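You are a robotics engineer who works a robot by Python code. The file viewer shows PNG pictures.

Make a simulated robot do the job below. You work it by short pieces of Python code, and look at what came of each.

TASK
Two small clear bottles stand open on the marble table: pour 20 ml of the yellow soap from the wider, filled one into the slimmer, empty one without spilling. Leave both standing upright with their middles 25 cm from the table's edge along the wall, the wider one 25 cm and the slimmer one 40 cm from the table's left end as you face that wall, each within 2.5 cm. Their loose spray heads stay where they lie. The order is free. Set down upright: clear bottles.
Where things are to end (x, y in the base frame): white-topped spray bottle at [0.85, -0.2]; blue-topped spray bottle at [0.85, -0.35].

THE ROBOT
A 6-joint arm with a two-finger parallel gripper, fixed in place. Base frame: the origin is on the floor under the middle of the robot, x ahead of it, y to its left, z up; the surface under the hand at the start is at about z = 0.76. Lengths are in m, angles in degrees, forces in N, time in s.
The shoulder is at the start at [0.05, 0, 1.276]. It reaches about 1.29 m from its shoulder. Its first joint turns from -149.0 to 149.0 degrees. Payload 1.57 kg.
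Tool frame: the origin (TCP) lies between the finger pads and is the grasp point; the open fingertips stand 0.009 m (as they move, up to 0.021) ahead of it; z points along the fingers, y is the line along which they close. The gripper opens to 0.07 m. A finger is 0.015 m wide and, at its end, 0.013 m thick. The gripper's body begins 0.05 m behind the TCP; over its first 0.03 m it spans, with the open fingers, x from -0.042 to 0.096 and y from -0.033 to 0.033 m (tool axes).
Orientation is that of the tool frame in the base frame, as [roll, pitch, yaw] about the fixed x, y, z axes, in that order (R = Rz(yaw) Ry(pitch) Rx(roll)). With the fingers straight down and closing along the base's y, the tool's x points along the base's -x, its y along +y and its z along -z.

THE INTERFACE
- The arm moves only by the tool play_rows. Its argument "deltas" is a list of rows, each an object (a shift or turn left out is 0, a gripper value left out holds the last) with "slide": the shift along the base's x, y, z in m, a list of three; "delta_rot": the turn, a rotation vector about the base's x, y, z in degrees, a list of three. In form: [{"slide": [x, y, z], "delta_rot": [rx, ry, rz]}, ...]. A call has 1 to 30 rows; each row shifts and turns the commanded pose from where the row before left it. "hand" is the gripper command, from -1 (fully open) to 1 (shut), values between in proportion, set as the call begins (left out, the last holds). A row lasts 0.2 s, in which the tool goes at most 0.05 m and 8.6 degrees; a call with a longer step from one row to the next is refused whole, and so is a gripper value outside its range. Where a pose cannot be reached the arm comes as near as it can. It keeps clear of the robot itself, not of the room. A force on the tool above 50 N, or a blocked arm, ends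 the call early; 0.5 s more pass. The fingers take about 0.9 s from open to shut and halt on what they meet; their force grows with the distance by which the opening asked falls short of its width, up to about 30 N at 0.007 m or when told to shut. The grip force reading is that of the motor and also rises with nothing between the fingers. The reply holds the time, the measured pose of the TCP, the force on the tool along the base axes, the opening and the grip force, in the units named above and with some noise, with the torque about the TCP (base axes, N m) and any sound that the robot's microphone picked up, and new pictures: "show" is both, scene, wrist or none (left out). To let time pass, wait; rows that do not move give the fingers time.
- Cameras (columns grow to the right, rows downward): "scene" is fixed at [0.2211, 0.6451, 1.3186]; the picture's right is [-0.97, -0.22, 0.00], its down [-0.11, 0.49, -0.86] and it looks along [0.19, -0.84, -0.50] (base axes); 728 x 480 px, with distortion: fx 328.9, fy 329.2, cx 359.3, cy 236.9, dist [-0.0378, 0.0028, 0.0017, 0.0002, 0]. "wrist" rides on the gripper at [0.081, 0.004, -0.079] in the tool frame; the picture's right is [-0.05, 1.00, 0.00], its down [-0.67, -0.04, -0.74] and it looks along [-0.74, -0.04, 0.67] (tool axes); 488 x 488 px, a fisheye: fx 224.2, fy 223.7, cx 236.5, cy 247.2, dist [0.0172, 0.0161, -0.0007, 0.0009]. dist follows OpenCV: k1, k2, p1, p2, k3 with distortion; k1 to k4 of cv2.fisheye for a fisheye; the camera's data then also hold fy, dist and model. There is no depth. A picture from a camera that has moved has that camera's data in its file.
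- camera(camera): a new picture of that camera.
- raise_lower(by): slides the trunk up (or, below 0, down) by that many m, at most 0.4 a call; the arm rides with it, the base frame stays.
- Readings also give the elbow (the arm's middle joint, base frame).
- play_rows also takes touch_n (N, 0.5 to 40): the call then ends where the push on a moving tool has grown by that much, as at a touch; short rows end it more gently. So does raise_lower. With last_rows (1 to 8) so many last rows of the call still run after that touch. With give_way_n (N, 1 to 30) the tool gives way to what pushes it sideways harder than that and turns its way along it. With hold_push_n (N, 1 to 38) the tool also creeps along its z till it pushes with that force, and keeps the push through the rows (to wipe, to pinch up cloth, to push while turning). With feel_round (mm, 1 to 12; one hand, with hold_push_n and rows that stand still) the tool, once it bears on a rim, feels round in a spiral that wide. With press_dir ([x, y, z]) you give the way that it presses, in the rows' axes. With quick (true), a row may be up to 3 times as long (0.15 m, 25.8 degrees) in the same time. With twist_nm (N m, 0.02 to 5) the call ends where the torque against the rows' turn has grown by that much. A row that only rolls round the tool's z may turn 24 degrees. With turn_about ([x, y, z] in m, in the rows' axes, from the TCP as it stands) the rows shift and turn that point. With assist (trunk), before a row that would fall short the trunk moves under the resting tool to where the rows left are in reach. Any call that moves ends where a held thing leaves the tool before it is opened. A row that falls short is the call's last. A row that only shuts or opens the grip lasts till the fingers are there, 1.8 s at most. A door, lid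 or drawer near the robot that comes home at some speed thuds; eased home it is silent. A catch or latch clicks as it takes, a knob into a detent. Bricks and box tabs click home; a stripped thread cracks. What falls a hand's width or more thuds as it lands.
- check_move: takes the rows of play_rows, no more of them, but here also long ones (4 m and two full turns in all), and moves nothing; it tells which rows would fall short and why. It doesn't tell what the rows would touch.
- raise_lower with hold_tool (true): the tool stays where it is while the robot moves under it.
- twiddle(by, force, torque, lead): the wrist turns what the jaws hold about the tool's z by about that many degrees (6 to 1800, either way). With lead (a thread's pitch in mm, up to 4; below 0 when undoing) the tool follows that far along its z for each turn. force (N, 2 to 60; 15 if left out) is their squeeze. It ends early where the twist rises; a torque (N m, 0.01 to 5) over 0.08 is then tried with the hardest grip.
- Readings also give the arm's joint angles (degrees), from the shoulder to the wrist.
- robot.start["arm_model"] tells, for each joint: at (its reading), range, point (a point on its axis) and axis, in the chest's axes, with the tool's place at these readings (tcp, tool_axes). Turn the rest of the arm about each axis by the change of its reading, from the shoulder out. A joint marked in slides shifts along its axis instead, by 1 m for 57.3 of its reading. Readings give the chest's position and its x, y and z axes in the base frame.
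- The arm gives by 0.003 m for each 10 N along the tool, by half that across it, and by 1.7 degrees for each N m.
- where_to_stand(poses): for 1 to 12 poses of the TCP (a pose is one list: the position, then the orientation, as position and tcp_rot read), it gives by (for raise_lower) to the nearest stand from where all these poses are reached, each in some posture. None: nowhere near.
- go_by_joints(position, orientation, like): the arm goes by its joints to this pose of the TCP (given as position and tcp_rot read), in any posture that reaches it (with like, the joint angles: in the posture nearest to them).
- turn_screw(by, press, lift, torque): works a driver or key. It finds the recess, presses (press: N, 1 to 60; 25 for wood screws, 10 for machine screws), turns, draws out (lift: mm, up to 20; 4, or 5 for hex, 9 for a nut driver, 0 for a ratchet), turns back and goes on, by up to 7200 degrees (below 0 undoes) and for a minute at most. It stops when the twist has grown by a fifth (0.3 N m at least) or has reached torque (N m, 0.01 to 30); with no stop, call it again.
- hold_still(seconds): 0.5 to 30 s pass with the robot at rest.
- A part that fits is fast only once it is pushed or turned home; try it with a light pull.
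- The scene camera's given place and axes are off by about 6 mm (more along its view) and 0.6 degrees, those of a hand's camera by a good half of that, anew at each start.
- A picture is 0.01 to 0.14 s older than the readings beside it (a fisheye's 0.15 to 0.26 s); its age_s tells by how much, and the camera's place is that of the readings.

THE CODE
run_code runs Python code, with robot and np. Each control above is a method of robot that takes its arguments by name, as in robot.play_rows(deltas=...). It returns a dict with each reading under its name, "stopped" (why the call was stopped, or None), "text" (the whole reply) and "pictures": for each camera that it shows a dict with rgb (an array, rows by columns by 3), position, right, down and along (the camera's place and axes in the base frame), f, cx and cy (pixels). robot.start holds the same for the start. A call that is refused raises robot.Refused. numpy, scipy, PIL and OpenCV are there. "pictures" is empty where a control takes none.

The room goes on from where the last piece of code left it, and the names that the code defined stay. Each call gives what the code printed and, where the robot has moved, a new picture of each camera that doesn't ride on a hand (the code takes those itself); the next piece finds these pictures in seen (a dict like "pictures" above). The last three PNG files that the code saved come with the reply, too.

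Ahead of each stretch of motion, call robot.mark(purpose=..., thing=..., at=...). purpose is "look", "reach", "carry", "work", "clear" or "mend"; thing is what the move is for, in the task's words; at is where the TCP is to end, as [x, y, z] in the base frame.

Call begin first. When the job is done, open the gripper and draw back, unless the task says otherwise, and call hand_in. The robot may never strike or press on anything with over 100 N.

Request:
begin()

```text
The code runs in /workdir/runs/start0.
t: 0.0
position: [0.4034, -0.5404, 1.0914]
tcp_rot: [-179.9, 0.1, 179.9]
wrist_force: [0.2, -0.8, 0.0]
moment: [-0.01, 0.02, 0.01]
gripper_width: 0.0697
finger_force: 0.0
joint angles: [56.9, 0.0, 4.8, 4.8, 0.0, -90.0, -56.9]
elbow: [0.3468, -0.4582, 1.2784]
trunk travel left (down, up): [-0.771, 0.199]
chest position: [0.0005, -0.0001, 1.2755]
chest axes: [[1.0, 0.0, 0.0], [0.0, 1.0, 0.0], [0.0, 0.0, 1.0]]
at 0 s; pictures: scene
```

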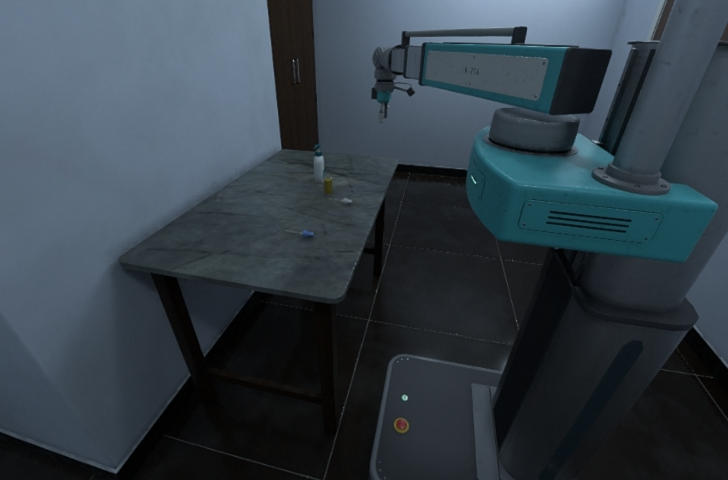

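```python
from PIL import Image
import cv2, json
s=robot.start
for k,v in s.items():
    if k!='pictures': print(k,':',v)
r=robot.camera(camera='scene'); sc=r['pictures']['scene']
r=robot.camera(camera='wrist'); w=r['pictures']['wrist']
print({k:v for k,v in w.items() if k!='rgb'})
print({k:v for k,v in sc.items() if k!='rgb'})
Image.fromarray(w['rgb']).resize((976,976),Image.LANCZOS).save('w.png')
im=sc['rgb'][130:260,260:400].astype(float)
im=np.clip(im*1.8,0,255).astype(np.uint8)
Image.fromarray(im).resize((1120,1040),Image.BICUBIC).save('s.png')
```

```text
stopped : None
text : t: 0.0
position: [0.4034, -0.5404, 1.0914]
tcp_rot: [-179.9, 0.1, 179.9]
wrist_force: [0.2, -0.8, 0.0]
moment: [-0.01, 0.02, 0.01]
gripper_width: 0.0697
finger_force: 0.0
joint angles: [56.9, 0.0, 4.8, 4.8, 0.0, -90.0, -56.9]
elbow: [0.3468, -0.4582, 1.2784]
trunk travel left (down, up): [-0.771, 0.199]
chest position: [0.0005, -0.0001, 1.2755]
chest axes: [[1.0, 0.0, 0.0], [0.0, 1.0, 0.0], [0.0, 0.0, 1.0]]
t : 0.0
position : [0.4034, -0.5404, 1.0914]
tcp_rot : [-179.9, 0.1, 179.9]
wrist_force : [0.2, -0.8, 0.0]
moment : [-0.01, 0.02, 0.01]
gripper_width : 0.0697
finger_force : 0.0
joint angles : [56.9, 0.0, 4.8, 4.8, 0.0, -90.0, -56.9]
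elbow : [0.3468, -0.4582, 1.2784]
trunk travel left (down, up) : [-0.771, 0.199]
chest position : [0.0005, -0.0001, 1.2755]
chest axes : [[1.0, 0.0, 0.0], [0.0, 1.0, 0.0], [0.0, 0.0, 1.0]]
arm_model : {'at': [56.89, 0.0, 4.76, 4.77, 0.0, -90.0, -56.89], 'range': [[-147.0, 147.0], [0.0, 0.0], [0.0, 18.0], [0.0, 18.0], [-164.0, 164.0], [-115.0, 115.0], [-172.0, 172.0]], 'point': [[0.05, 0.0, -0.1098], [0.05, 0.0, 0.0002], [0.292, -0.3712, 0.0002], [0.3484, -0.4576, 0.0002], [0.3484, -0.4576, 0.0002], [0.403, -0.5414, 0.0002], [0.403, -0.5414, -0.0648]], 'axis': [[0.0, 0.0, -1.0], [0.0, 0.0, 0.0], [0.5462, -0.8376, 0.0], [0.5462, -0.8376, 0.0], [0.5462, -0.8376, 0.0], [-0.8376, -0.5462, 0.0001], [0.0, -0.0001, -1.0]], 'slides': [False, False, True, True, False, False, False], 'tcp': [0.403, -0.5414, -0.1859], 'tool_axes': [[-1.0, 0.0, 0.0], [-0.0001, 1.0, -0.0001], [0.0, -0.0001, -1.0]]}
{'position': array([ 0.3243, -0.5379,  1.1693]), 'right': array([ 5.190e-02,  9.987e-01, -7.000e-04]), 'down': array([ 0.6666, -0.0341,  0.7446]), 'along': array([ 0.7436, -0.0391, -0.6675]), 'f': 224.2, 'cx': 236.5, 'cy': 247.2, 'fy': 223.7, 'dist': array([ 0.0172,  0.0161, -0.0007,  0.0009]), 'model': 'fisheye', 'age_s': 0.155}
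{'position': array([0.2211, 0.6451, 1.3186]), 'right': array([-0.9748, -0.2233,  0.    ]), 'down': array([-0.1124,  0.4906, -0.8641]), 'along': array([ 0.1929, -0.8423, -0.5033]), 'f': 328.9, 'cx': 359.3, 'cy': 236.9, 'fy': 329.2, 'dist': array([-0.0378,  0.0028,  0.0017,  0.0002,  0.    ]), 'model': 'radial', 'age_s': 0.07}
at 0 s; pictures: w.png, s.png
```

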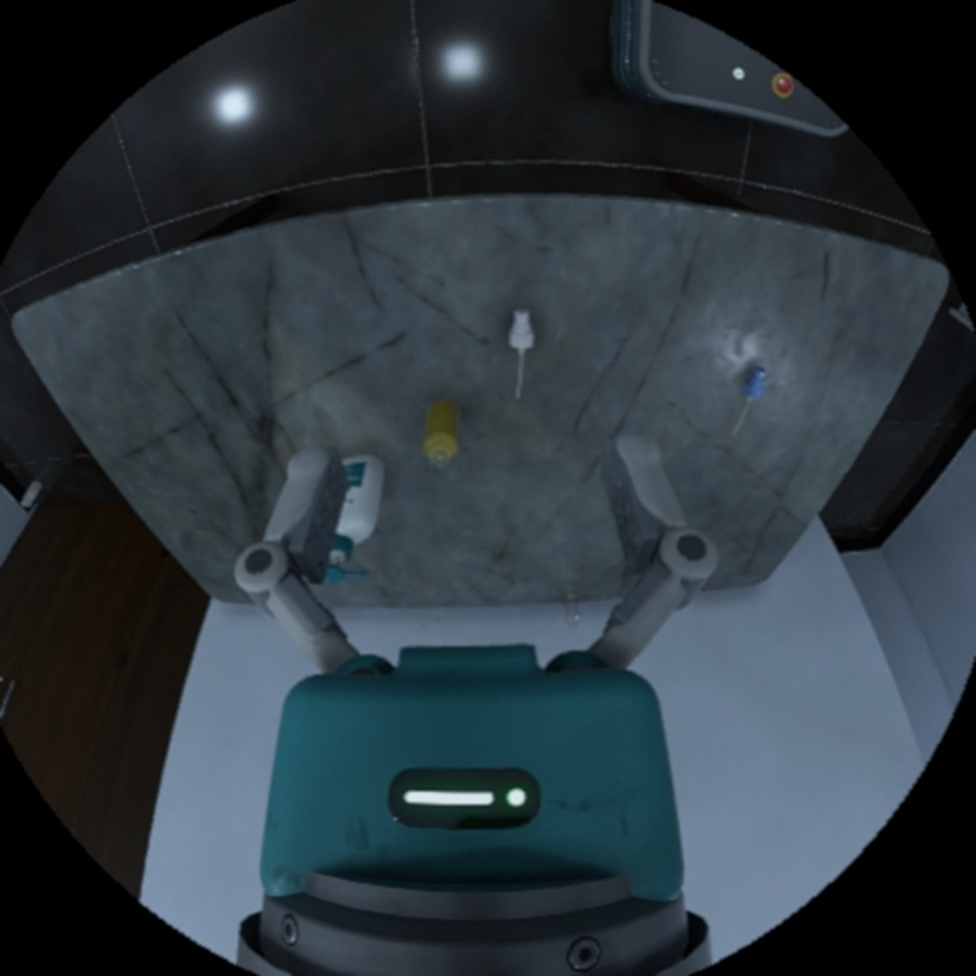

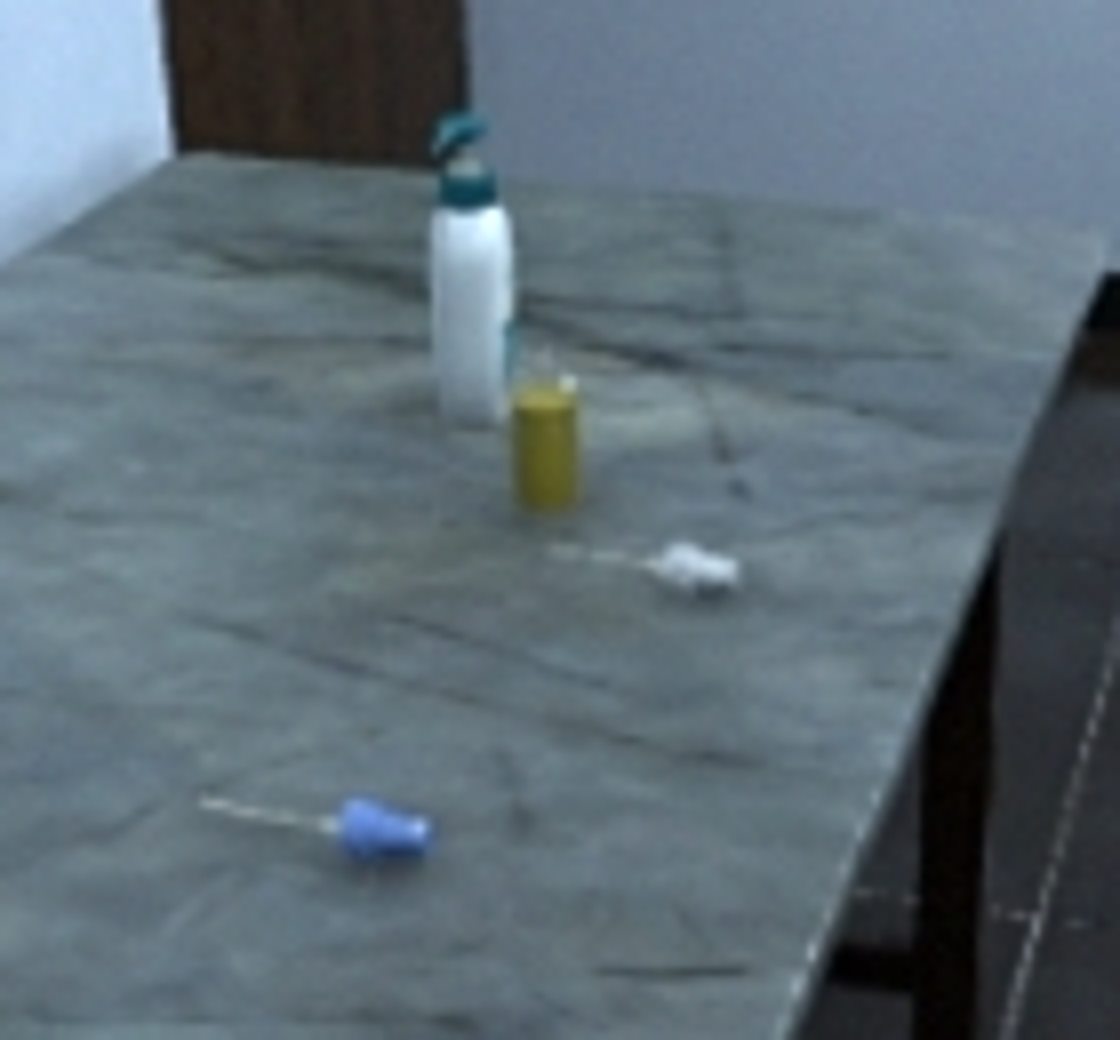

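```python
from scipy.spatial.transform import Rotation as Rot
def ray(p,u,v):
    K=np.array([[p['f'],0,p['cx']],[0,p['fy'],p['cy']],[0,0,1.]])
    pt=np.array([[[u,v]]],float)
    if p['model']=='fisheye':
        xd=(u-p['cx'])/p['f']; yd=(v-p['cy'])/p['fy']; td=np.hypot(xd,yd); k=p['dist']; t=td
        for _ in range(30):
            t=td/(1+k[0]*t**2+k[1]*t**4+k[2]*t**6+k[3]*t**8)
        d=np.array([np.sin(t)*xd/td,np.sin(t)*yd/td,np.cos(t)])
    else:
        n=cv2.undistortPoints(pt,K,np.array(p['dist']))[0,0]; d=np.array([n[0],n[1],1]);
    d=d[0]*p['right']+d[1]*p['down']+d[2]*p['along']
    return d/np.linalg.norm(d)
def onz(p,u,v,z=0.76):
    d=ray(p,u,v); return p['position']+d*(z-p['position'][2])/d[2]
def proj(p,X):
    X=np.atleast_2d(np.array(X,float))-p['position']
    c=np.stack([X@p['right'],X@p['down'],X@p['along']],1)
    if p['model']=='fisheye':
        r=np.hypot(c[:,0],c[:,1]); t=np.arctan2(r,c[:,2]); k=p['dist']
        td=t*(1+k[0]*t**2+k[1]*t**4+k[2]*t**6+k[3]*t**8)
        return np.stack([p['cx']+p['f']*td*c[:,0]/r,p['cy']+p['fy']*td*c[:,1]/r],1)
    K=np.array([[p['f'],0,p['cx']],[0,p['fy'],p['cy']],[0,0,1.]])
    return cv2.projectPoints(c,np.zeros(3),np.zeros(3),K,np.array(p['dist']))[0][:,0]
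def tri(obs):
    A=np.zeros((3,3));b=np.zeros(3)
    for p,u,v in obs:
        d=ray(p,u,v);M=np.eye(3)-np.outer(d,d);A+=M;b+=M@p['position']
    X=np.linalg.solve(A,b)
    return X,[np.round(proj(p,X)[0]-[u,v],1) for p,u,v in obs]
def avg(cam,n=8):
    ps=[robot.camera(camera=cam)['pictures'][cam] for _ in range(n)]
    p=dict(ps[-1]); p['rgb']=np.mean([q['rgb'].astype(float) for q in ps],0)
    for k in('position','right','down','along'): p[k]=np.mean([q[k] for q in ps],0)
    return p
def crop(p,box,name,scale=8,gain=None,pts=None,grid=10):
    x0,y0,x1,y1=box
    im=np.array(p['rgb'],float)[y0:y1,x0:x1]
    if gain is None:
        lo,hi=np.percentile(im,0.5),np.percentile(im,99.8); im=(im-lo)/(hi-lo)*255
    else: im=im*gain
    im=cv2.resize(np.clip(im,0,255).astype(np.uint8),None,fx=scale,fy=scale,interpolation=cv2.INTER_CUBIC)
    im=np.ascontiguousarray(im)
    for x in range(-(-x0//grid)*grid,x1,grid):
        X=int((x-x0+.5)*scale); cv2.line(im,(X,0),(X,8),(255,255,0),1); cv2.putText(im,str(x),(X-12,20),0,0.4,(255,255,0),1)
    for y in range(-(-y0//grid)*grid,y1,grid):
        Y=int((y-y0+.5)*scale); cv2.line(im,(0,Y),(8,Y),(255,255,0),1); cv2.putText(im,str(y),(10,Y+4),0,0.4,(255,255,0),1)
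    if pts is not None:
        for u,v in pts: cv2.circle(im,(int((u-x0+.5)*scale),int((v-y0+.5)*scale)),1,(255,0,0),-1)
    Image.fromarray(im).save(name)
sc0=avg('scene',12); w0=avg('wrist',12)
print(robot.camera(camera='scene')['text'])
crop(sc0,(110,135,410,315),'s.png',4,grid=20)
crop(w0,(260,275,320,330),'w.png',14)
crop(w0,(190,140,280,250),'w2.png',9)
for n,(u,v) in dict(yb=(221,207),wh=(261,166),bl=(378,192),clear=(286,300),c1=(6,158),c2=(475,133),c3=(385,292),c4=(108,301)).items(): print(n,onz(w0,u,v))
for n,(u,v) in dict(yb=(328,192),wh=(347,201),bl=(307,234),c1=(399,159),c2=(342,301),c3=(117,260),c4=(282,149)).items(): print(n,onz(sc0,u,v))
```

```text
taken
yb [ 0.63974932 -0.59028977  0.76      ]
wh [ 0.53785829 -0.49992961  0.76      ]
bl [ 0.59755892 -0.20964708  0.76      ]
clear [ 1.09770521 -0.38576794  0.76      ]
c1 [ 0.40526695 -1.13715805  0.76      ]
c2 [0.39666098 0.03410173 0.76      ]
c3 [1.10696583 0.07095546 0.76      ]
c4 [ 1.11307554 -1.15710922  0.76      ]
yb [ 0.65782946 -0.6426507   0.76      ]
wh [ 0.55118195 -0.56712745  0.76      ]
bl [ 0.61451193 -0.2690286   0.76      ]
c1 [ 0.41144158 -1.20286367  0.76      ]
c2 [0.4060101  0.03383689 0.76      ]
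c3 [1.13013523 0.01201151 0.76      ]
c4 [ 1.15590568 -1.25381413  0.76      ]
at 0 s; pictures: s.png, w.png, w2.png
```

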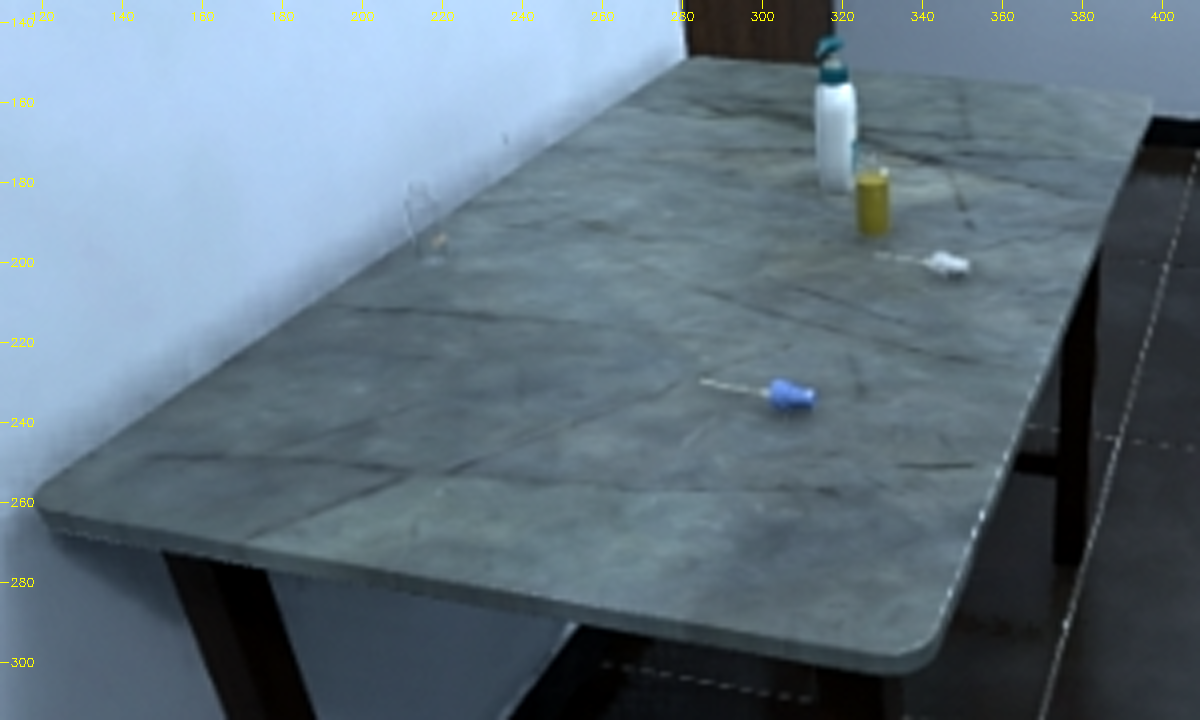

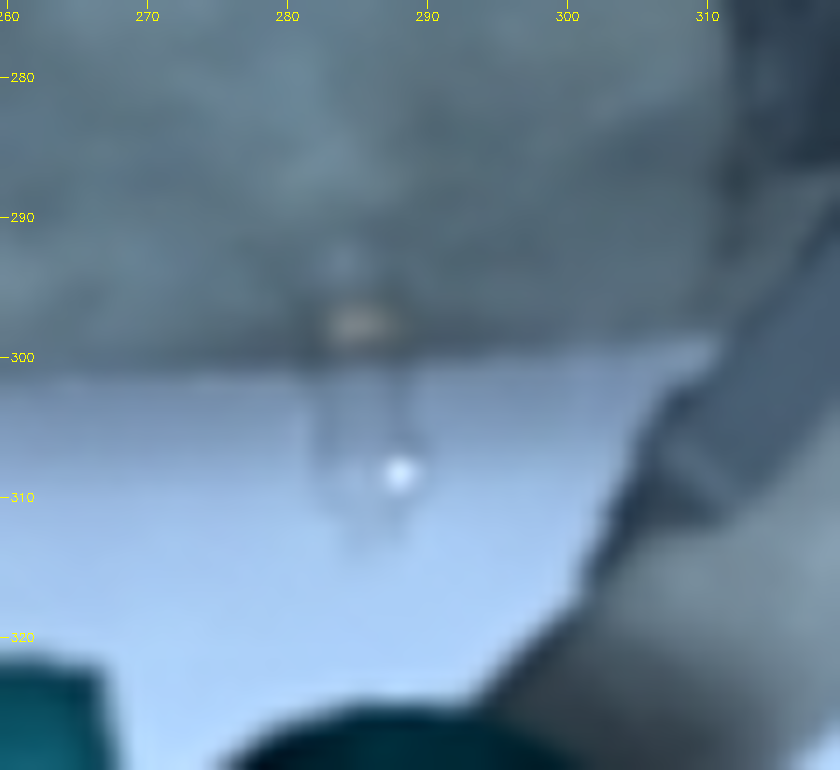

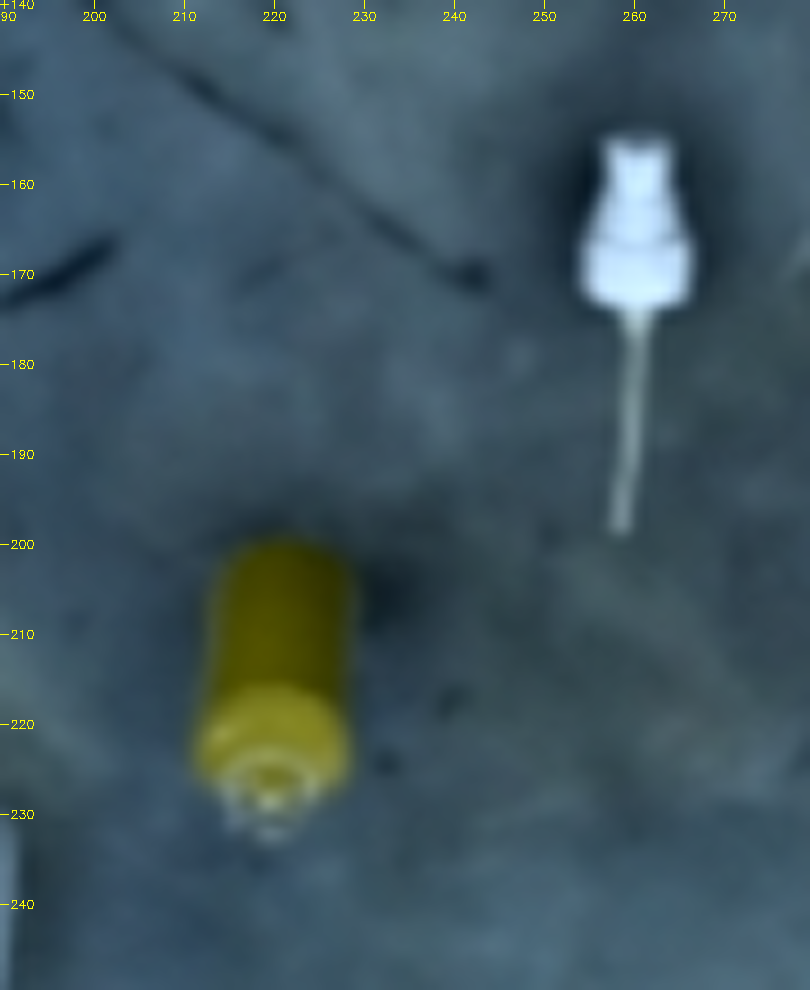

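```python
def Rside(az,ph):
    az,ph=np.radians([az,ph])
    z=np.array([np.cos(az)*np.cos(ph),np.sin(az)*np.cos(ph),-np.sin(ph)])
    x=np.array([np.cos(az)*np.sin(ph),np.sin(az)*np.sin(ph),np.cos(ph)])
    return Rot.from_matrix(np.stack([x,np.cross(z,x),z],1))
R0=Rot.from_euler('xyz',s['tcp_rot'],degrees=True); P0=np.array(s['position'])
print(R0.as_matrix().round(2))
print(robot.check_move(deltas=[{'slide':[0,0,-0.2]}])['text'])
R1=Rside(-21,22); print(R1.as_euler('xyz',degrees=True), (R1*R0.inv()).as_rotvec(degrees=True))
print(robot.check_move(deltas=[{'slide':list(np.array([0.95,-0.35,0.85])-P0),'delta_rot':list((R1*R0.inv()).as_rotvec(degrees=True))}])['text'])
print(robot.where_to_stand(poses=[[1.06,-0.39,0.805]+list(R1.as_euler('xyz',degrees=True))])['text'])
crop(sc0,(360,10,728,290),'s.png',3,gain=1.8,grid=20)
crop(sc0,(360,25,450,135),'s2.png',9,gain=1.8,grid=10)
crop(sc0,(195,170,240,210),'s3.png',20,grid=5)
```

```text
[[-1.  0.  0.]
 [ 0.  1. -0.]
 [-0. -0. -1.]]
would fall short: row 1 (row 1: the arm can't take that pose from this posture; short by 0.199 m and 0.0 degrees; the last pose is in reach with the trunk moved by -0.2 m; with assist the robot looks for a place from which the rows are in reach)
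[180. -68. -21.] [-90.54867548  16.98510847 134.05264527]
would fall short: row 1 (row 1: the arm can't take that pose from this posture; short by 0.625 m and 162.0 degrees; no clear posture reaches the last pose from here; with assist the robot looks for a place from which the rows are in reach)
by: None
at 0 s; pictures: scene, s.png, s2.png, s3.png
```

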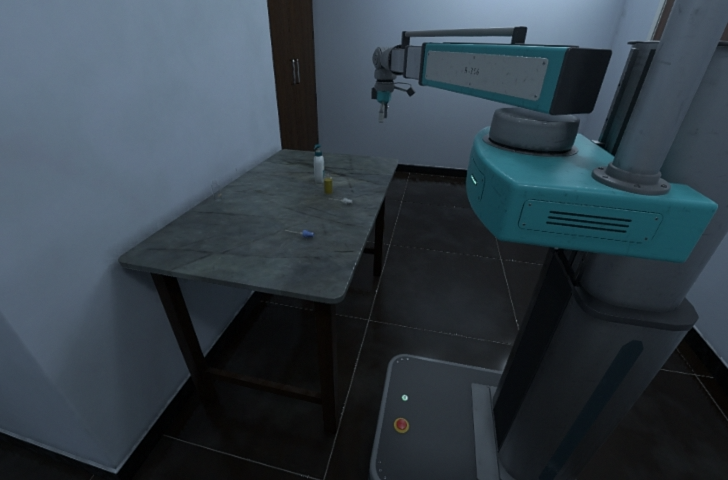

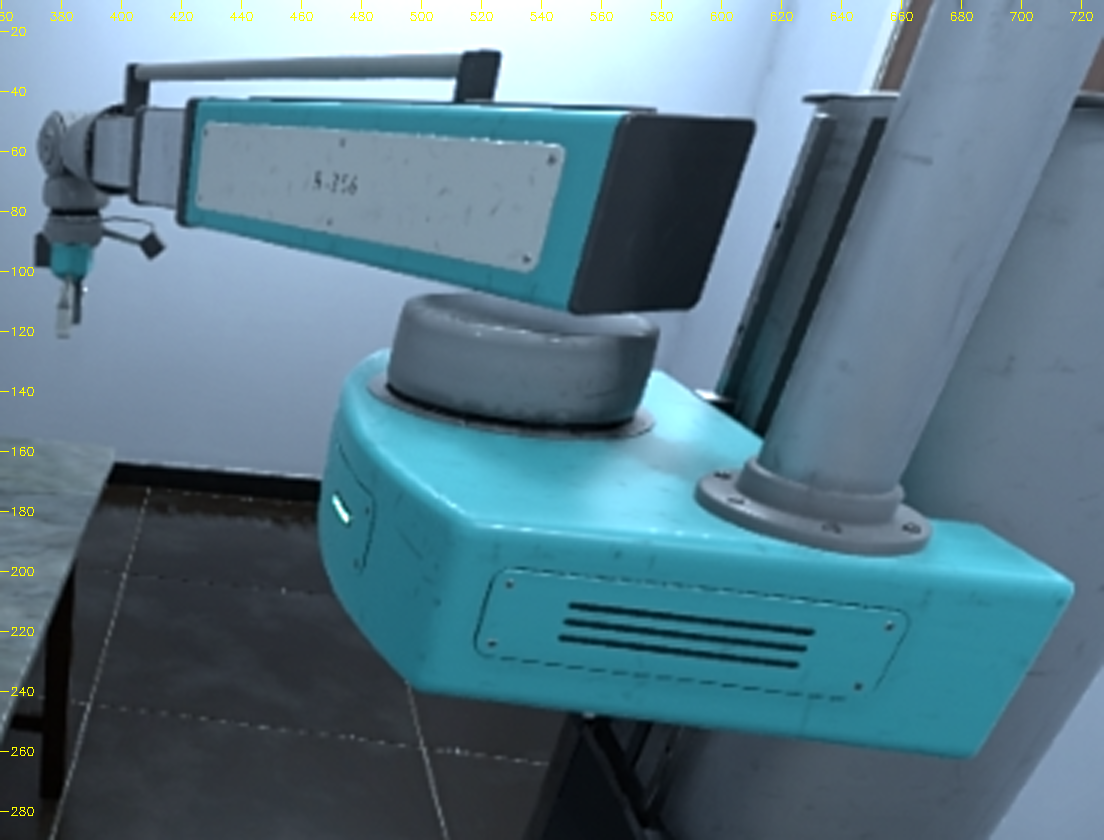

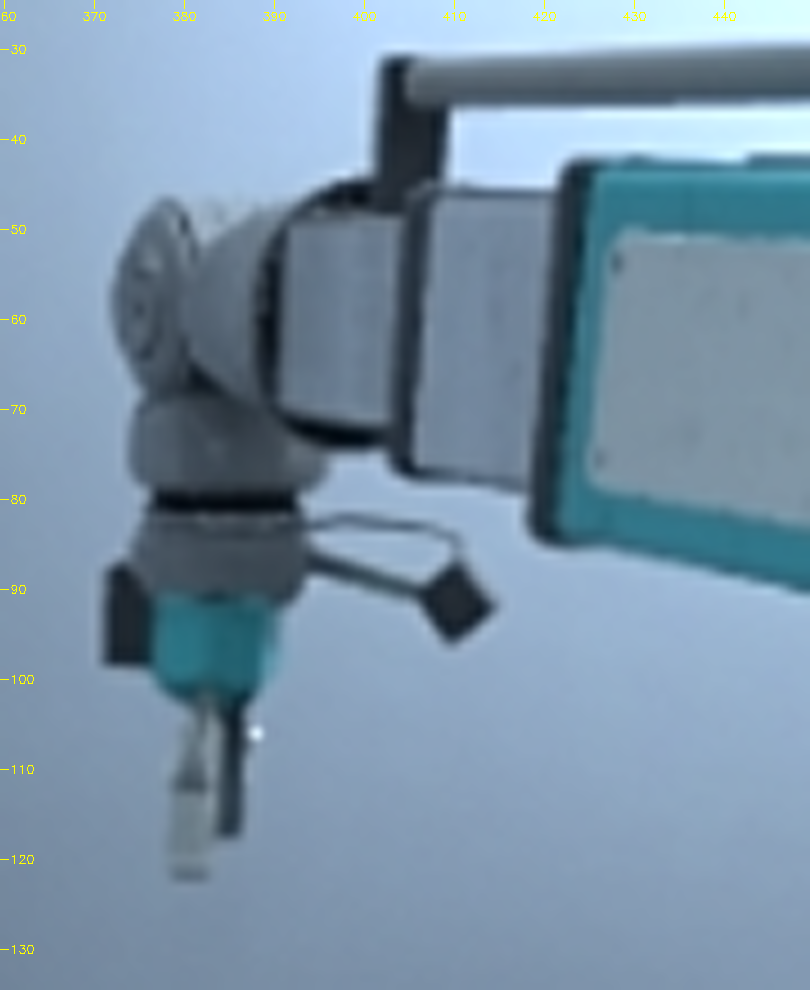

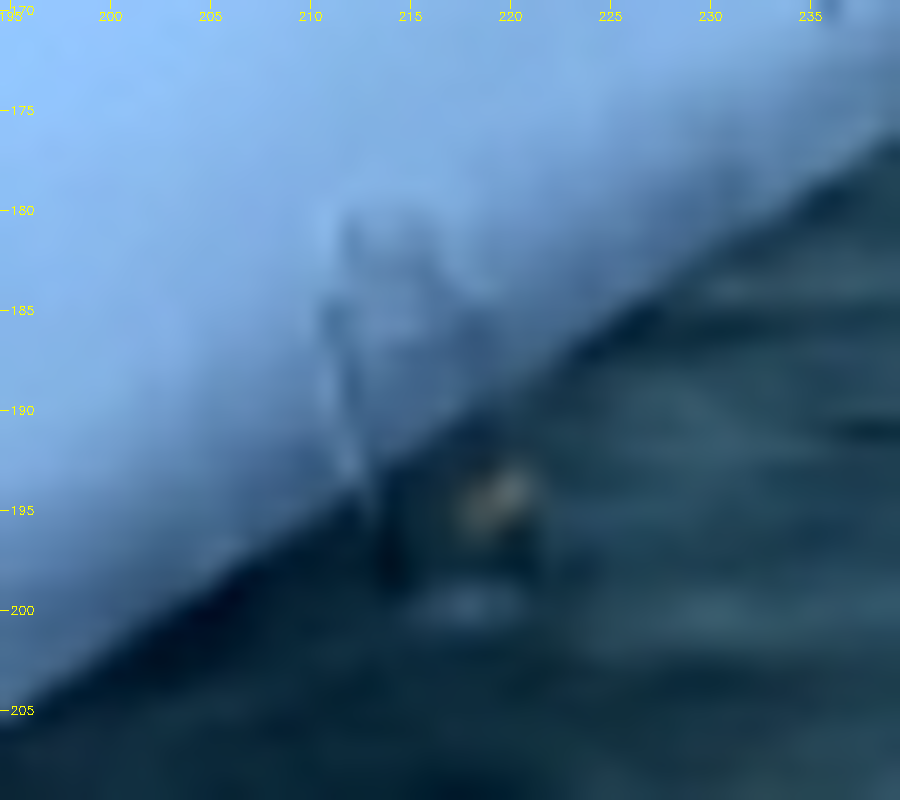

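```python
L=0.1861
def fk(q,zc):
    # q = az(deg), radius, q5,q6,q7
    az,rad,a,b,c=q
    R=Rot.from_euler('z',az,degrees=True)*Rot.from_euler('x',a,degrees=True)*Rot.from_euler('y',-b,degrees=True)*Rot.from_euler('x',c,degrees=True)*Rot.from_matrix([[0,0,1],[0,1,0],[-1,0,0]])
    W=np.array([0.05+rad*np.cos(np.radians(az)),rad*np.sin(np.radians(az)),zc])
    return W+R.apply([0,0,L]),R
def ik(P,R):
    W=np.array(P)-R.apply([0,0,L]); az=np.degrees(np.arctan2(W[1],W[0]-0.05)); rad=np.hypot(W[1],W[0]-0.05)
    M=Rot.from_euler('z',-az,degrees=True)*R*Rot.from_matrix([[0,0,1],[0,1,0],[-1,0,0]]).inv()
    a,b,c=M.as_euler('XYX',degrees=True)
    return np.array([az,rad,a,-b,c]),W[2]
print(ik(P0,R0))
def rows_from(poses):
    out=[]
    for (p0,r0),(p1,r1) in zip(poses[:-1],poses[1:]):
        out.append({'slide':[float(x) for x in p1-p0],'delta_rot':[float(x) for x in (r1*r0.inv()).as_rotvec(degrees=True)]})
    return out
def ease(n,a=0.25):
    t=(np.arange(n)+.5)/n; v=np.minimum(1,np.minimum(t,1-t)/a); v=np.sin(v*np.pi/2); return np.r_[0,np.cumsum(v)/v.sum()]
def stats(rows): return len(rows),max(np.linalg.norm(r['slide']) for r in rows),max(np.linalg.norm(r['delta_rot']) for r in rows)
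print('slim base',tri([(w0,284,294.5),(sc0,217.5,198.5)]),onz(w0,284,294.5))
print('slim top',tri([(w0,286.5,313),(sc0,214,180.5)]))
print('wide base',tri([(w0,221.3,206),(sc0,328,191.5)]),onz(w0,221.3,206))
print('wide top',tri([(w0,219.5,229.5),(sc0,327.8,174)]))
print('white',tri([(w0,260.3,169),(sc0,345,200.5)]))
print('blue',tri([(w0,377.5,195),(sc0,305,233)]))
print('tcp in scene',proj(sc0,P0),proj(sc0,P0+[0,0,L]))
# housing underside
for rad in (0.3,0.35,0.4):
  for dz in(-0.05,-0.06,-0.07,0.06):
    a=np.radians(-56.9); X=np.array([0.05+rad*np.cos(a)-0.05*np.sin(a),rad*np.sin(a)+0.05*np.cos(a),1.2757+dz]); print(rad,dz,proj(sc0,X).round(1))
q0,zc=ik(P0,R0)
Rg=Rside(8,20); Pg=np.array([0.93,-0.415,zc-L*np.sin(np.radians(20))])
q1,_=ik(Pg,Rg); print(q1)
poses=[fk(q0+(q1-q0)*t,zc) for t in ease(28,0.2)]
rows=rows_from(poses); print(stats(rows)); print(robot.check_move(deltas=rows)['text'])
print(robot.check_move(deltas=[{'slide':[0,0,-0.01]}])['text'])
```

```text
(array([-5.68252011e+01,  6.45246540e-01,  2.87393054e-02, -8.98615296e+01,
       -5.67251485e+01]), np.float64(1.2774994331075573))
slim base (array([ 1.03798838, -0.40388118,  0.78296963]), [array([-0. ,  3.5]), array([1.9, 2.7])]) [ 1.05282887 -0.39928314  0.76      ]
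slim top (array([ 1.03621488, -0.40392233,  0.85844616]), [array([-0. ,  3.8]), array([1.8, 3. ])])
wide base (array([ 0.63192148, -0.58728199,  0.78098942]), [array([0.2, 4. ]), array([1.7, 1.3])]) [ 0.63688121 -0.58931655  0.76      ]
wide top (array([ 0.62994322, -0.58702089,  0.85800828]), [array([0.1, 4.2]), array([1.5, 1.4])])
white (array([ 0.53659948, -0.503364  ,  0.78793122]), [array([0.2, 3.1]), array([1.3, 0.8])])
blue (array([ 0.59686429, -0.22531224,  0.78582258]), [array([-0. ,  2.9]), array([1.7, 1.2])])
tcp in scene [[384.08607507 121.32545584]] [[386.11721345  62.4196716 ]]
0.3 -0.05 [[425.8  91.9]]
0.3 -0.06 [[425.4  96.3]]
0.3 -0.07 [[425.  100.6]]
0.3 0.06 [[430.3  40. ]]
0.35 -0.05 [[415.7  89.6]]
0.35 -0.06 [[415.4  93.9]]
0.35 -0.07 [[415.1  98. ]]
0.35 0.06 [[419.4  40.3]]
0.4 -0.05 [[406.6  87.6]]
0.4 -0.06 [[406.3  91.7]]
0.4 -0.07 [[406.1  95.6]]
0.4 0.06 [[409.5  40.6]]
[-31.86366149   0.83223778  60.40996219 -43.83960858 112.27298064]
(28, np.float64(0.024685613602170968), np.float64(8.559542912136143))
every row is in reach
would fall short: row 1 (row 1: the arm can't take that pose from this posture; short by 0.01 m and 0.0 degrees; no clear posture reaches the last pose from here; with assist the robot looks for a place from which the rows are in reach)
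at 0 s; pictures: scene
```

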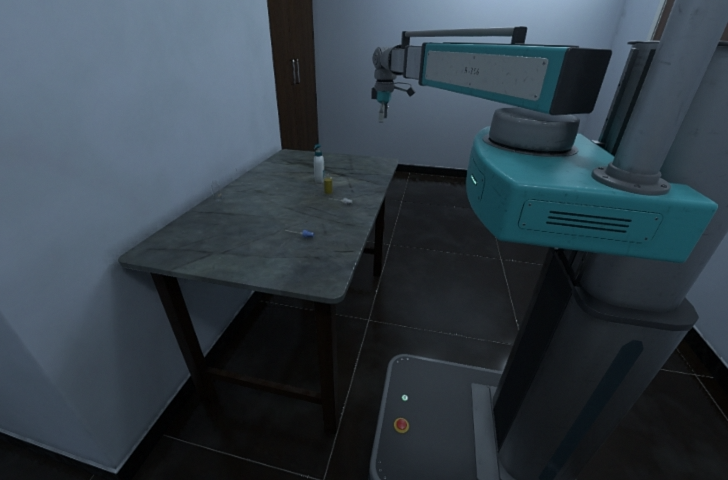

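```python
log=[]
def state(r):
    return np.array(r['position']),Rot.from_euler('xyz',r['tcp_rot'],degrees=True)
def show(r):
    log.append(r); print(r['text'])
Rg=Rside(8,20); Pg=np.array([0.94,-0.414,zc-L*np.sin(np.radians(20))])
q1,_=ik(Pg,Rg)
rows=rows_from([fk(q0+(q1-q0)*t,zc) for t in ease(29,0.2)]); print(stats(rows))
robot.mark(purpose='reach',thing='slimmer, empty clear bottle',at=[1.04,-0.40,0.81])
r=robot.play_rows(deltas=rows,hand=-1); show(r)
w1=avg('wrist',10)
print({k:v for k,v in w1.items() if k!='rgb'})
crop(w1,(0,0,488,488),'w.png',2,gain=1.6,grid=40)
```

```text
(29, np.float64(0.024211553111781376), np.float64(8.26345319698484))
t: 6.2
position: [0.9398, -0.4152, 1.2125]
tcp_rot: [-179.7, -70.2, 7.8]
wrist_force: [0.4, -0.2, -0.6]
moment: [0.05, -0.02, 0.02]
gripper_width: 0.0697
finger_force: 0.0
joint angles: [31.5, 0.0, 10.3, 10.3, 60.4, -43.4, 112.5]
elbow: [0.6805, -0.3849, 1.2726]
joints allow a turn about the tool's z of: [60.0, -280.0]
trunk travel left (down, up): [-0.771, 0.199]
chest position: [0.0008, 0.0006, 1.2747]
chest axes: [[1.0, 0.0, -0.0002], [0.0, 1.0, 0.0001], [0.0002, -0.0001, 1.0]]
{'position': array([ 0.8952, -0.4269,  1.3146]), 'right': array([ 0.1197, -0.9914, -0.0525]), 'down': array([-0.9234, -0.0918, -0.3727]), 'along': array([ 0.3646,  0.0931, -0.9265]), 'f': 224.2, 'cx': 236.5, 'cy': 247.2, 'fy': 223.7, 'dist': array([ 0.0172,  0.0161, -0.0007,  0.0009]), 'model': 'fisheye', 'age_s': 0.173}
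at 6 s; pictures: scene, w.png
```

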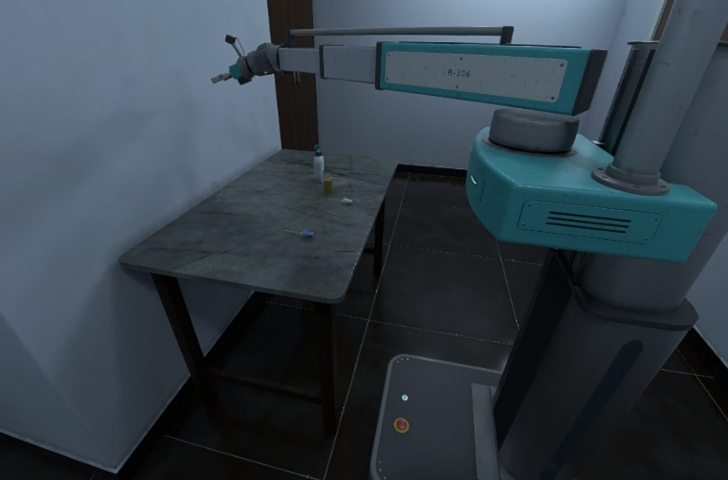

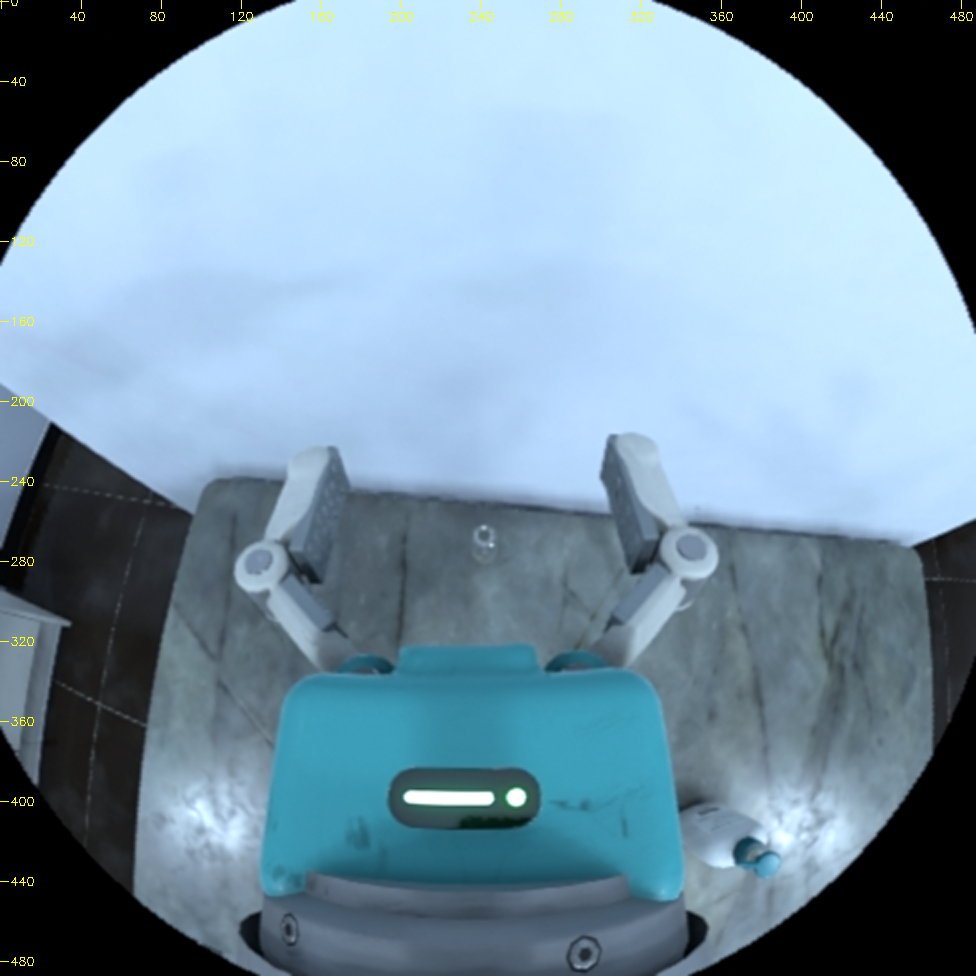

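```python
crop(w1,(222,250,262,290),'w.png',20,grid=5)
print(onz(w1,242,274),onz(w1,242,267.5,0.845))
print(tri([(w0,284,294.5),(w1,242,274)]),tri([(w0,286.5,313),(w1,242,267.5)]))
print(onz(w1,242,250))
ps=[robot.camera(camera='wrist') for _ in range(5)]
print(ps[0].keys())
for p in ps: print(p['pictures']['wrist']['position'],p['pictures']['wrist']['along'])
```

```text
[ 1.04139607 -0.39404926  0.76      ] [ 1.03363964 -0.39742764  0.845     ]
(array([ 1.04026666, -0.39799946,  0.766728  ]), [array([ 1. , -0.1]), array([ 1.4, -0.1])]) (array([ 1.03414587, -0.39993662,  0.84486198]), [array([ 0.7, -0.1]), array([ 1.2, -0.1])])
[ 1.10692566 -0.38667888  0.76      ]
dict_keys(['stopped', 'text', 'taken', 'pictures'])
[ 0.8952 -0.4269  1.3146] [ 0.3646  0.0931 -0.9265]
[ 0.8952 -0.4269  1.3146] [ 0.3646  0.0931 -0.9265]
[ 0.8952 -0.4269  1.3146] [ 0.3646  0.0931 -0.9265]
[ 0.8952 -0.4269  1.3146] [ 0.3646  0.0931 -0.9265]
[ 0.8952 -0.4269  1.3146] [ 0.3646  0.0931 -0.9265]
at 6 s; pictures: w.png
```

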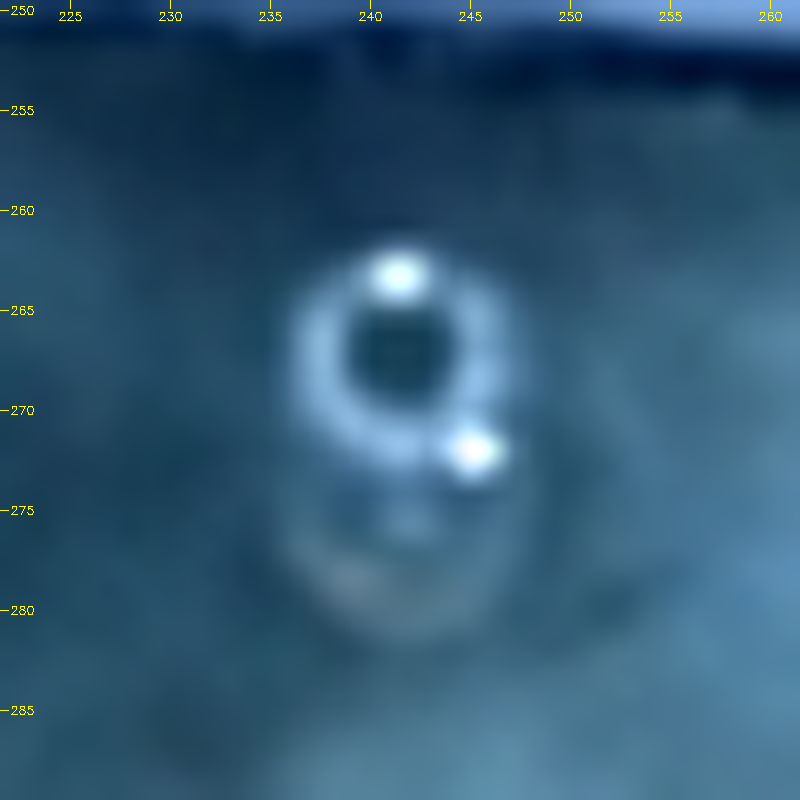

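```python
r=robot.raise_lower(by=-0.29); show(r)
w2=avg('wrist',10)
crop(w2,(0,0,488,488),'w.png',2,gain=1.5,grid=40)
u,v=proj(w2,[1.035,-0.399,0.81])[0].astype(int)
crop(w2,(u-30,v-35,u+30,v+30),'w2.png',14,grid=5)
```

```text
t: 9.8
position: [0.9399, -0.415, 0.9224]
tcp_rot: [-179.9, -70.1, 7.9]
wrist_force: [0.2, 0.9, 0.2]
moment: [0.02, -0.02, -0.01]
gripper_width: 0.0697
finger_force: 0.1
joint angles: [31.5, 0.0, 10.3, 10.3, 60.3, -43.4, 112.5]
elbow: [0.6812, -0.386, 0.9839]
trunk travel left (down, up): [-0.481, 0.489]
chest position: [-0.0005, -0.0, 0.985]
chest axes: [[1.0, 0.0, -0.0001], [0.0, 1.0, 0.0], [0.0001, 0.0, 1.0]]
at 10 s; pictures: scene, w.png, w2.png
```

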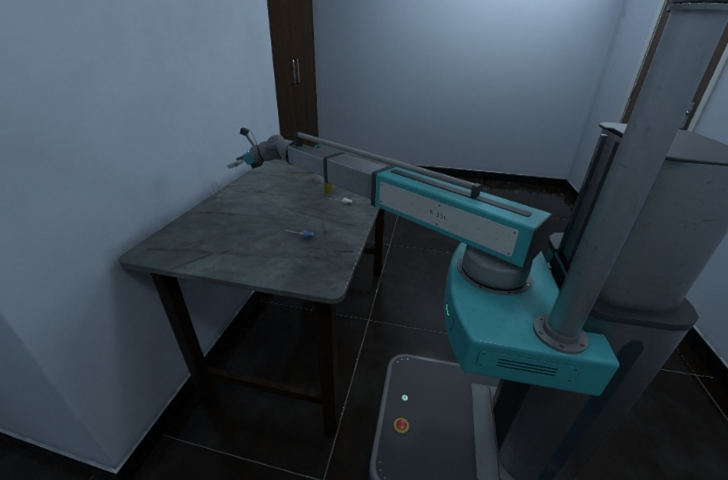

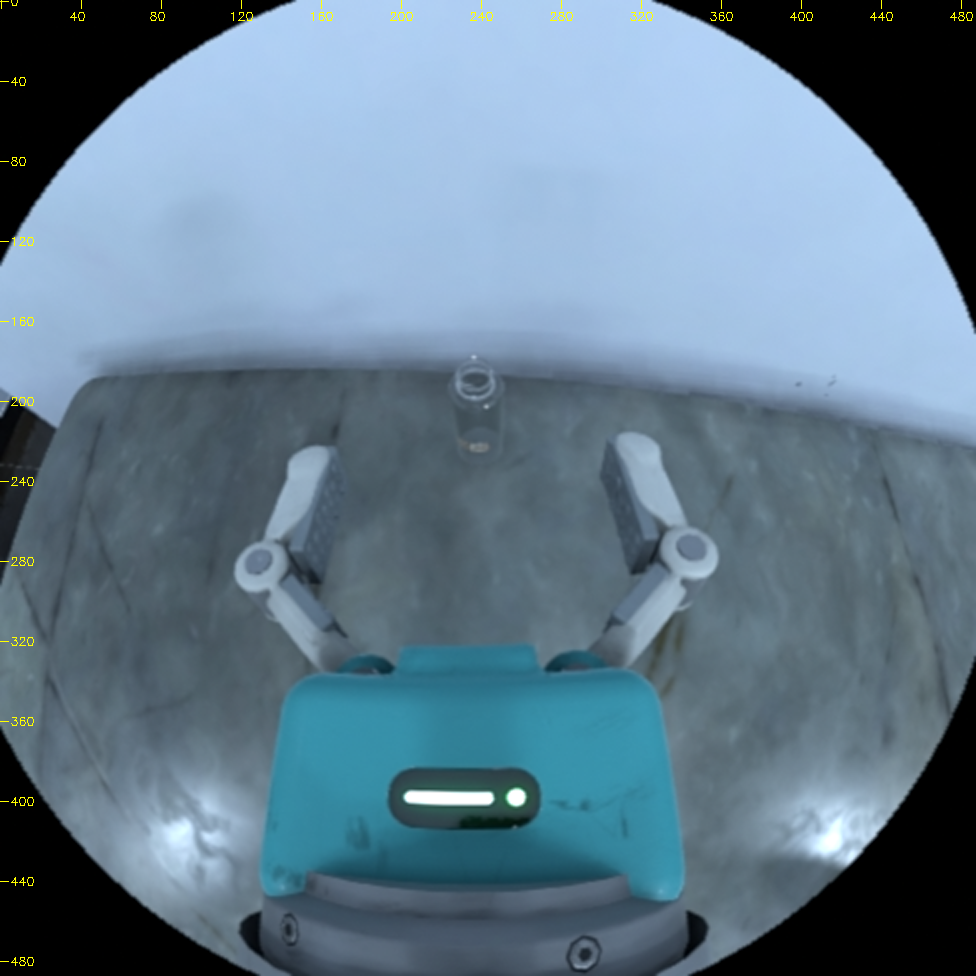

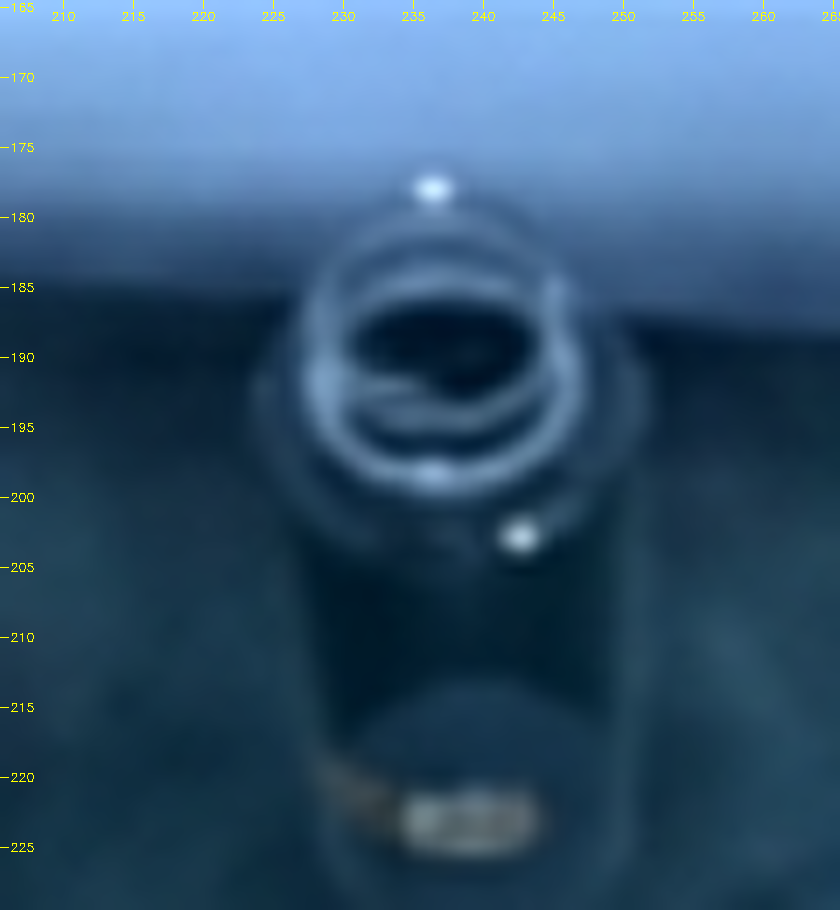

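```python
from scipy.optimize import least_squares
from scipy import ndimage as ni
# nominal hand-eye from readings
def handeye(p,r):
    P,R=state(r); return R.inv().apply(p['position']-P),R.inv()*Rot.from_matrix(np.stack([p['right'],p['down'],p['along']],1))
hes=[handeye(w0,s),handeye(w1,log[0]),handeye(w2,log[1])]
for t,R in hes: print(t.round(4),R.as_rotvec(degrees=True).round(2))
tc0=np.mean([h[0] for h in hes],0); Rc0=Rot.concatenate([h[1] for h in hes]).mean()
def mk(p,P,R,he=np.zeros(6)):
    q=dict(p); q['position']=P+R.apply(tc0+he[:3]); M=(R*Rot.from_rotvec(he[3:])*Rc0).as_matrix()
    q['right'],q['down'],q['along']=M[:,0],M[:,1],M[:,2]; return q
# gripper mask
gm=np.zeros((488,488),np.uint8); cv2.circle(gm,(236,247),250,1,-1)
cv2.fillPoly(gm,[np.array([[140,218],[178,218],[178,255],[165,292],[185,320],[290,318],[310,288],[296,240],[298,212],[335,212],[365,275],[325,335],[345,430],[360,488],[115,488],[128,430],[140,340],[152,330],[112,285]])],0)
def ortho(p,z,mask,res=0.002,box=(0.41,1.09,-1.14,0.04)):
    xs=np.arange(box[0],box[1],res); ys=np.arange(box[2],box[3],res); X,Y=np.meshgrid(xs,ys,indexing='ij')
    uv=proj(p,np.stack([X.ravel(),Y.ravel(),np.full(X.size,z)],1)).reshape(X.shape+(2,)).astype(np.float32)
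    g=np.log(np.array(p['rgb'],np.float32).mean(2)+5)
    im=cv2.remap(g,uv[...,0],uv[...,1],cv2.INTER_CUBIC); m=cv2.remap(mask,uv[...,0],uv[...,1],cv2.INTER_NEAREST).astype(np.float32)
    hp=ni.gaussian_filter(im*m,1)/(ni.gaussian_filter(m,1)+1e-6)-ni.gaussian_filter(im*m,6)/(ni.gaussian_filter(m,6)+1e-6)
    return (hp*m).astype(np.float32),m,xs,ys
def matches(pa,pb,z,ma,mb,res=0.002,h=16,sr=8,step=14,thr=0.7,box=(0.41,1.09,-1.14,0.04)):
    A,MA,xs,ys=ortho(pa,z,ma,res,box);B,MB,_,_=ortho(pb,z,mb,res,box); out=[]
    for i in range(h+sr,len(xs)-h-sr,step):
        for j in range(h+sr,len(ys)-h-sr,step):
            if MA[i-h:i+h+1,j-h:j+h+1].min()<1 or MB[i-h-3:i+h+4,j-h-3:j+h+4].min()<1: continue
            c=cv2.matchTemplate(B[i-h-sr:i+h+sr+1,j-h-sr:j+h+sr+1],A[i-h:i+h+1,j-h:j+h+1],cv2.TM_CCOEFF_NORMED)
            a,b=np.unravel_index(c.argmax(),c.shape)
            if c[a,b]<thr or a in(0,2*sr) or b in(0,2*sr): continue
            da=0.5*(c[a-1,b]-c[a+1,b])/(c[a-1,b]-2*c[a,b]+c[a+1,b]); db=0.5*(c[a,b-1]-c[a,b+1])/(c[a,b-1]-2*c[a,b]+c[a,b+1])
            out.append(np.r_[proj(pa,[xs[i],ys[j],z])[0],proj(pb,[xs[i]+(a+da-sr)*res,ys[j]+(b+db-sr)*res,z])[0]])
    return np.array(out)
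def rays(p,uv):
    xd=(uv[:,0]-p['cx'])/p['f']; yd=(uv[:,1]-p['cy'])/p['fy']; td=np.hypot(xd,yd); k=p['dist']; t=td
    for _ in range(15): t=td/(1+k[0]*t**2+k[1]*t**4+k[2]*t**6+k[3]*t**8)
    d=np.stack([np.sin(t)*xd/td,np.sin(t)*yd/td,np.cos(t)],1)
    return d@np.stack([p['right'],p['down'],p['along']])
views=[(w0,*state(s),gm),(w1,*state(log[0]),gm),(w2,*state(log[1]),gm)]
def cams(x):
    return [mk(v[0],v[1]+x[7+6*i:10+6*i],Rot.from_rotvec(x[10+6*i:13+6*i])*v[2],x[:6]) for i,v in enumerate(views)]
def ba(M,x0,extra=None):
    def f(x):
        C=cams(x); res=[]
        for (i,j),m in M.items():
            if len(m)==0: continue
            d=rays(C[i],m[:,:2]); X=C[i]['position']+d*((x[6]-C[i]['position'][2])/d[:,2])[:,None]
            d=rays(C[j],m[:,2:]); Y=C[j]['position']+d*((x[6]-C[j]['position'][2])/d[:,2])[:,None]
            di=np.linalg.norm(X-C[i]['position'],axis=1);dj=np.linalg.norm(X-C[j]['position'],axis=1)
            e=np.where((dj>di)[:,None],proj(C[j],X)-m[:,2:],proj(C[i],Y)-m[:,:2])/0.4
            e=e/(1+(e**2).sum(1,keepdims=True)/4)**0.4
            res.append(e.ravel())
        res+= [x[:3]/0.003,x[3:6]/np.radians(0.4),[(x[6]-0.76)/0.005]]
        for i in range(len(views)): res+=[x[7+6*i:10+6*i]/0.0006,x[10+6*i:13+6*i]/np.radians(0.12)]
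        if extra: res.append(extra(x))
        return np.concatenate(res)
    o=least_squares(f,x0,x_scale=1e-3); sd=np.sqrt(np.diag(np.linalg.inv(o.jac.T@o.jac)))
    print('he mm',(o.x[:3]*1e3).round(2),(sd[:3]*1e3).round(2),'deg',np.degrees(o.x[3:6]).round(2),'z',o.x[6].round(4),sd[6].round(4),'rms',np.sqrt(np.mean(o.fun**2)))
    return o.x
x=np.zeros(7+6*len(views)); x[6]=0.76
for it in range(2):
    C=cams(x); M={(i,j):matches(C[i],C[j],x[6],gm,gm) for i in range(3) for j in range(i+1,3)}; print({k:len(m) for k,m in M.items()})
    x=ba(M,x)
C=cams(x); print((x[7:].reshape(-1,6)*[1e3,1e3,1e3,57,57,57]).round(2))
print(tri([(C[0],286.5,313),(C[1],241.6,266.8),(C[2],236.6,187)]), onz(C[2],239.3,222.5,x[6]))
```

```text
[ 0.079   0.0022 -0.078 ] [-36.85 -38.66  86.89]
[ 0.0806  0.0051 -0.0777] [-37.02 -38.9   87.11]
[ 0.08    0.0046 -0.0796] [-36.94 -38.78  86.96]
{(0, 1): 40, (0, 2): 60, (1, 2): 22}
he mm [2.81 0.09 1.4 ] [1.7  0.86 2.25] deg [-0.23  0.14 -0.  ] z 0.758 0.0023 rms 0.41318491964193726
{(0, 1): 56, (0, 2): 64, (1, 2): 24}
he mm [2.55 0.03 1.24] [1.69 0.79 2.25] deg [-0.18  0.17 -0.05] z 0.758 0.0023 rms 0.3971425294594319
[[-0.15 -0.01  0.13  0.05  0.06 -0.03]
 [-0.53 -0.89 -0.4  -0.31  0.14  0.14]
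 [ 0.68  0.89  0.3   0.28 -0.09 -0.1 ]]
(array([ 1.03912724, -0.3988282 ,  0.83962103]), [array([ 0., -0.]), array([-0.1,  0.1]), array([ 0.3, -0.2])]) [ 1.04076049 -0.39772044  0.75801784]
at 10 s; pictures: none, as the robot has not moved
```

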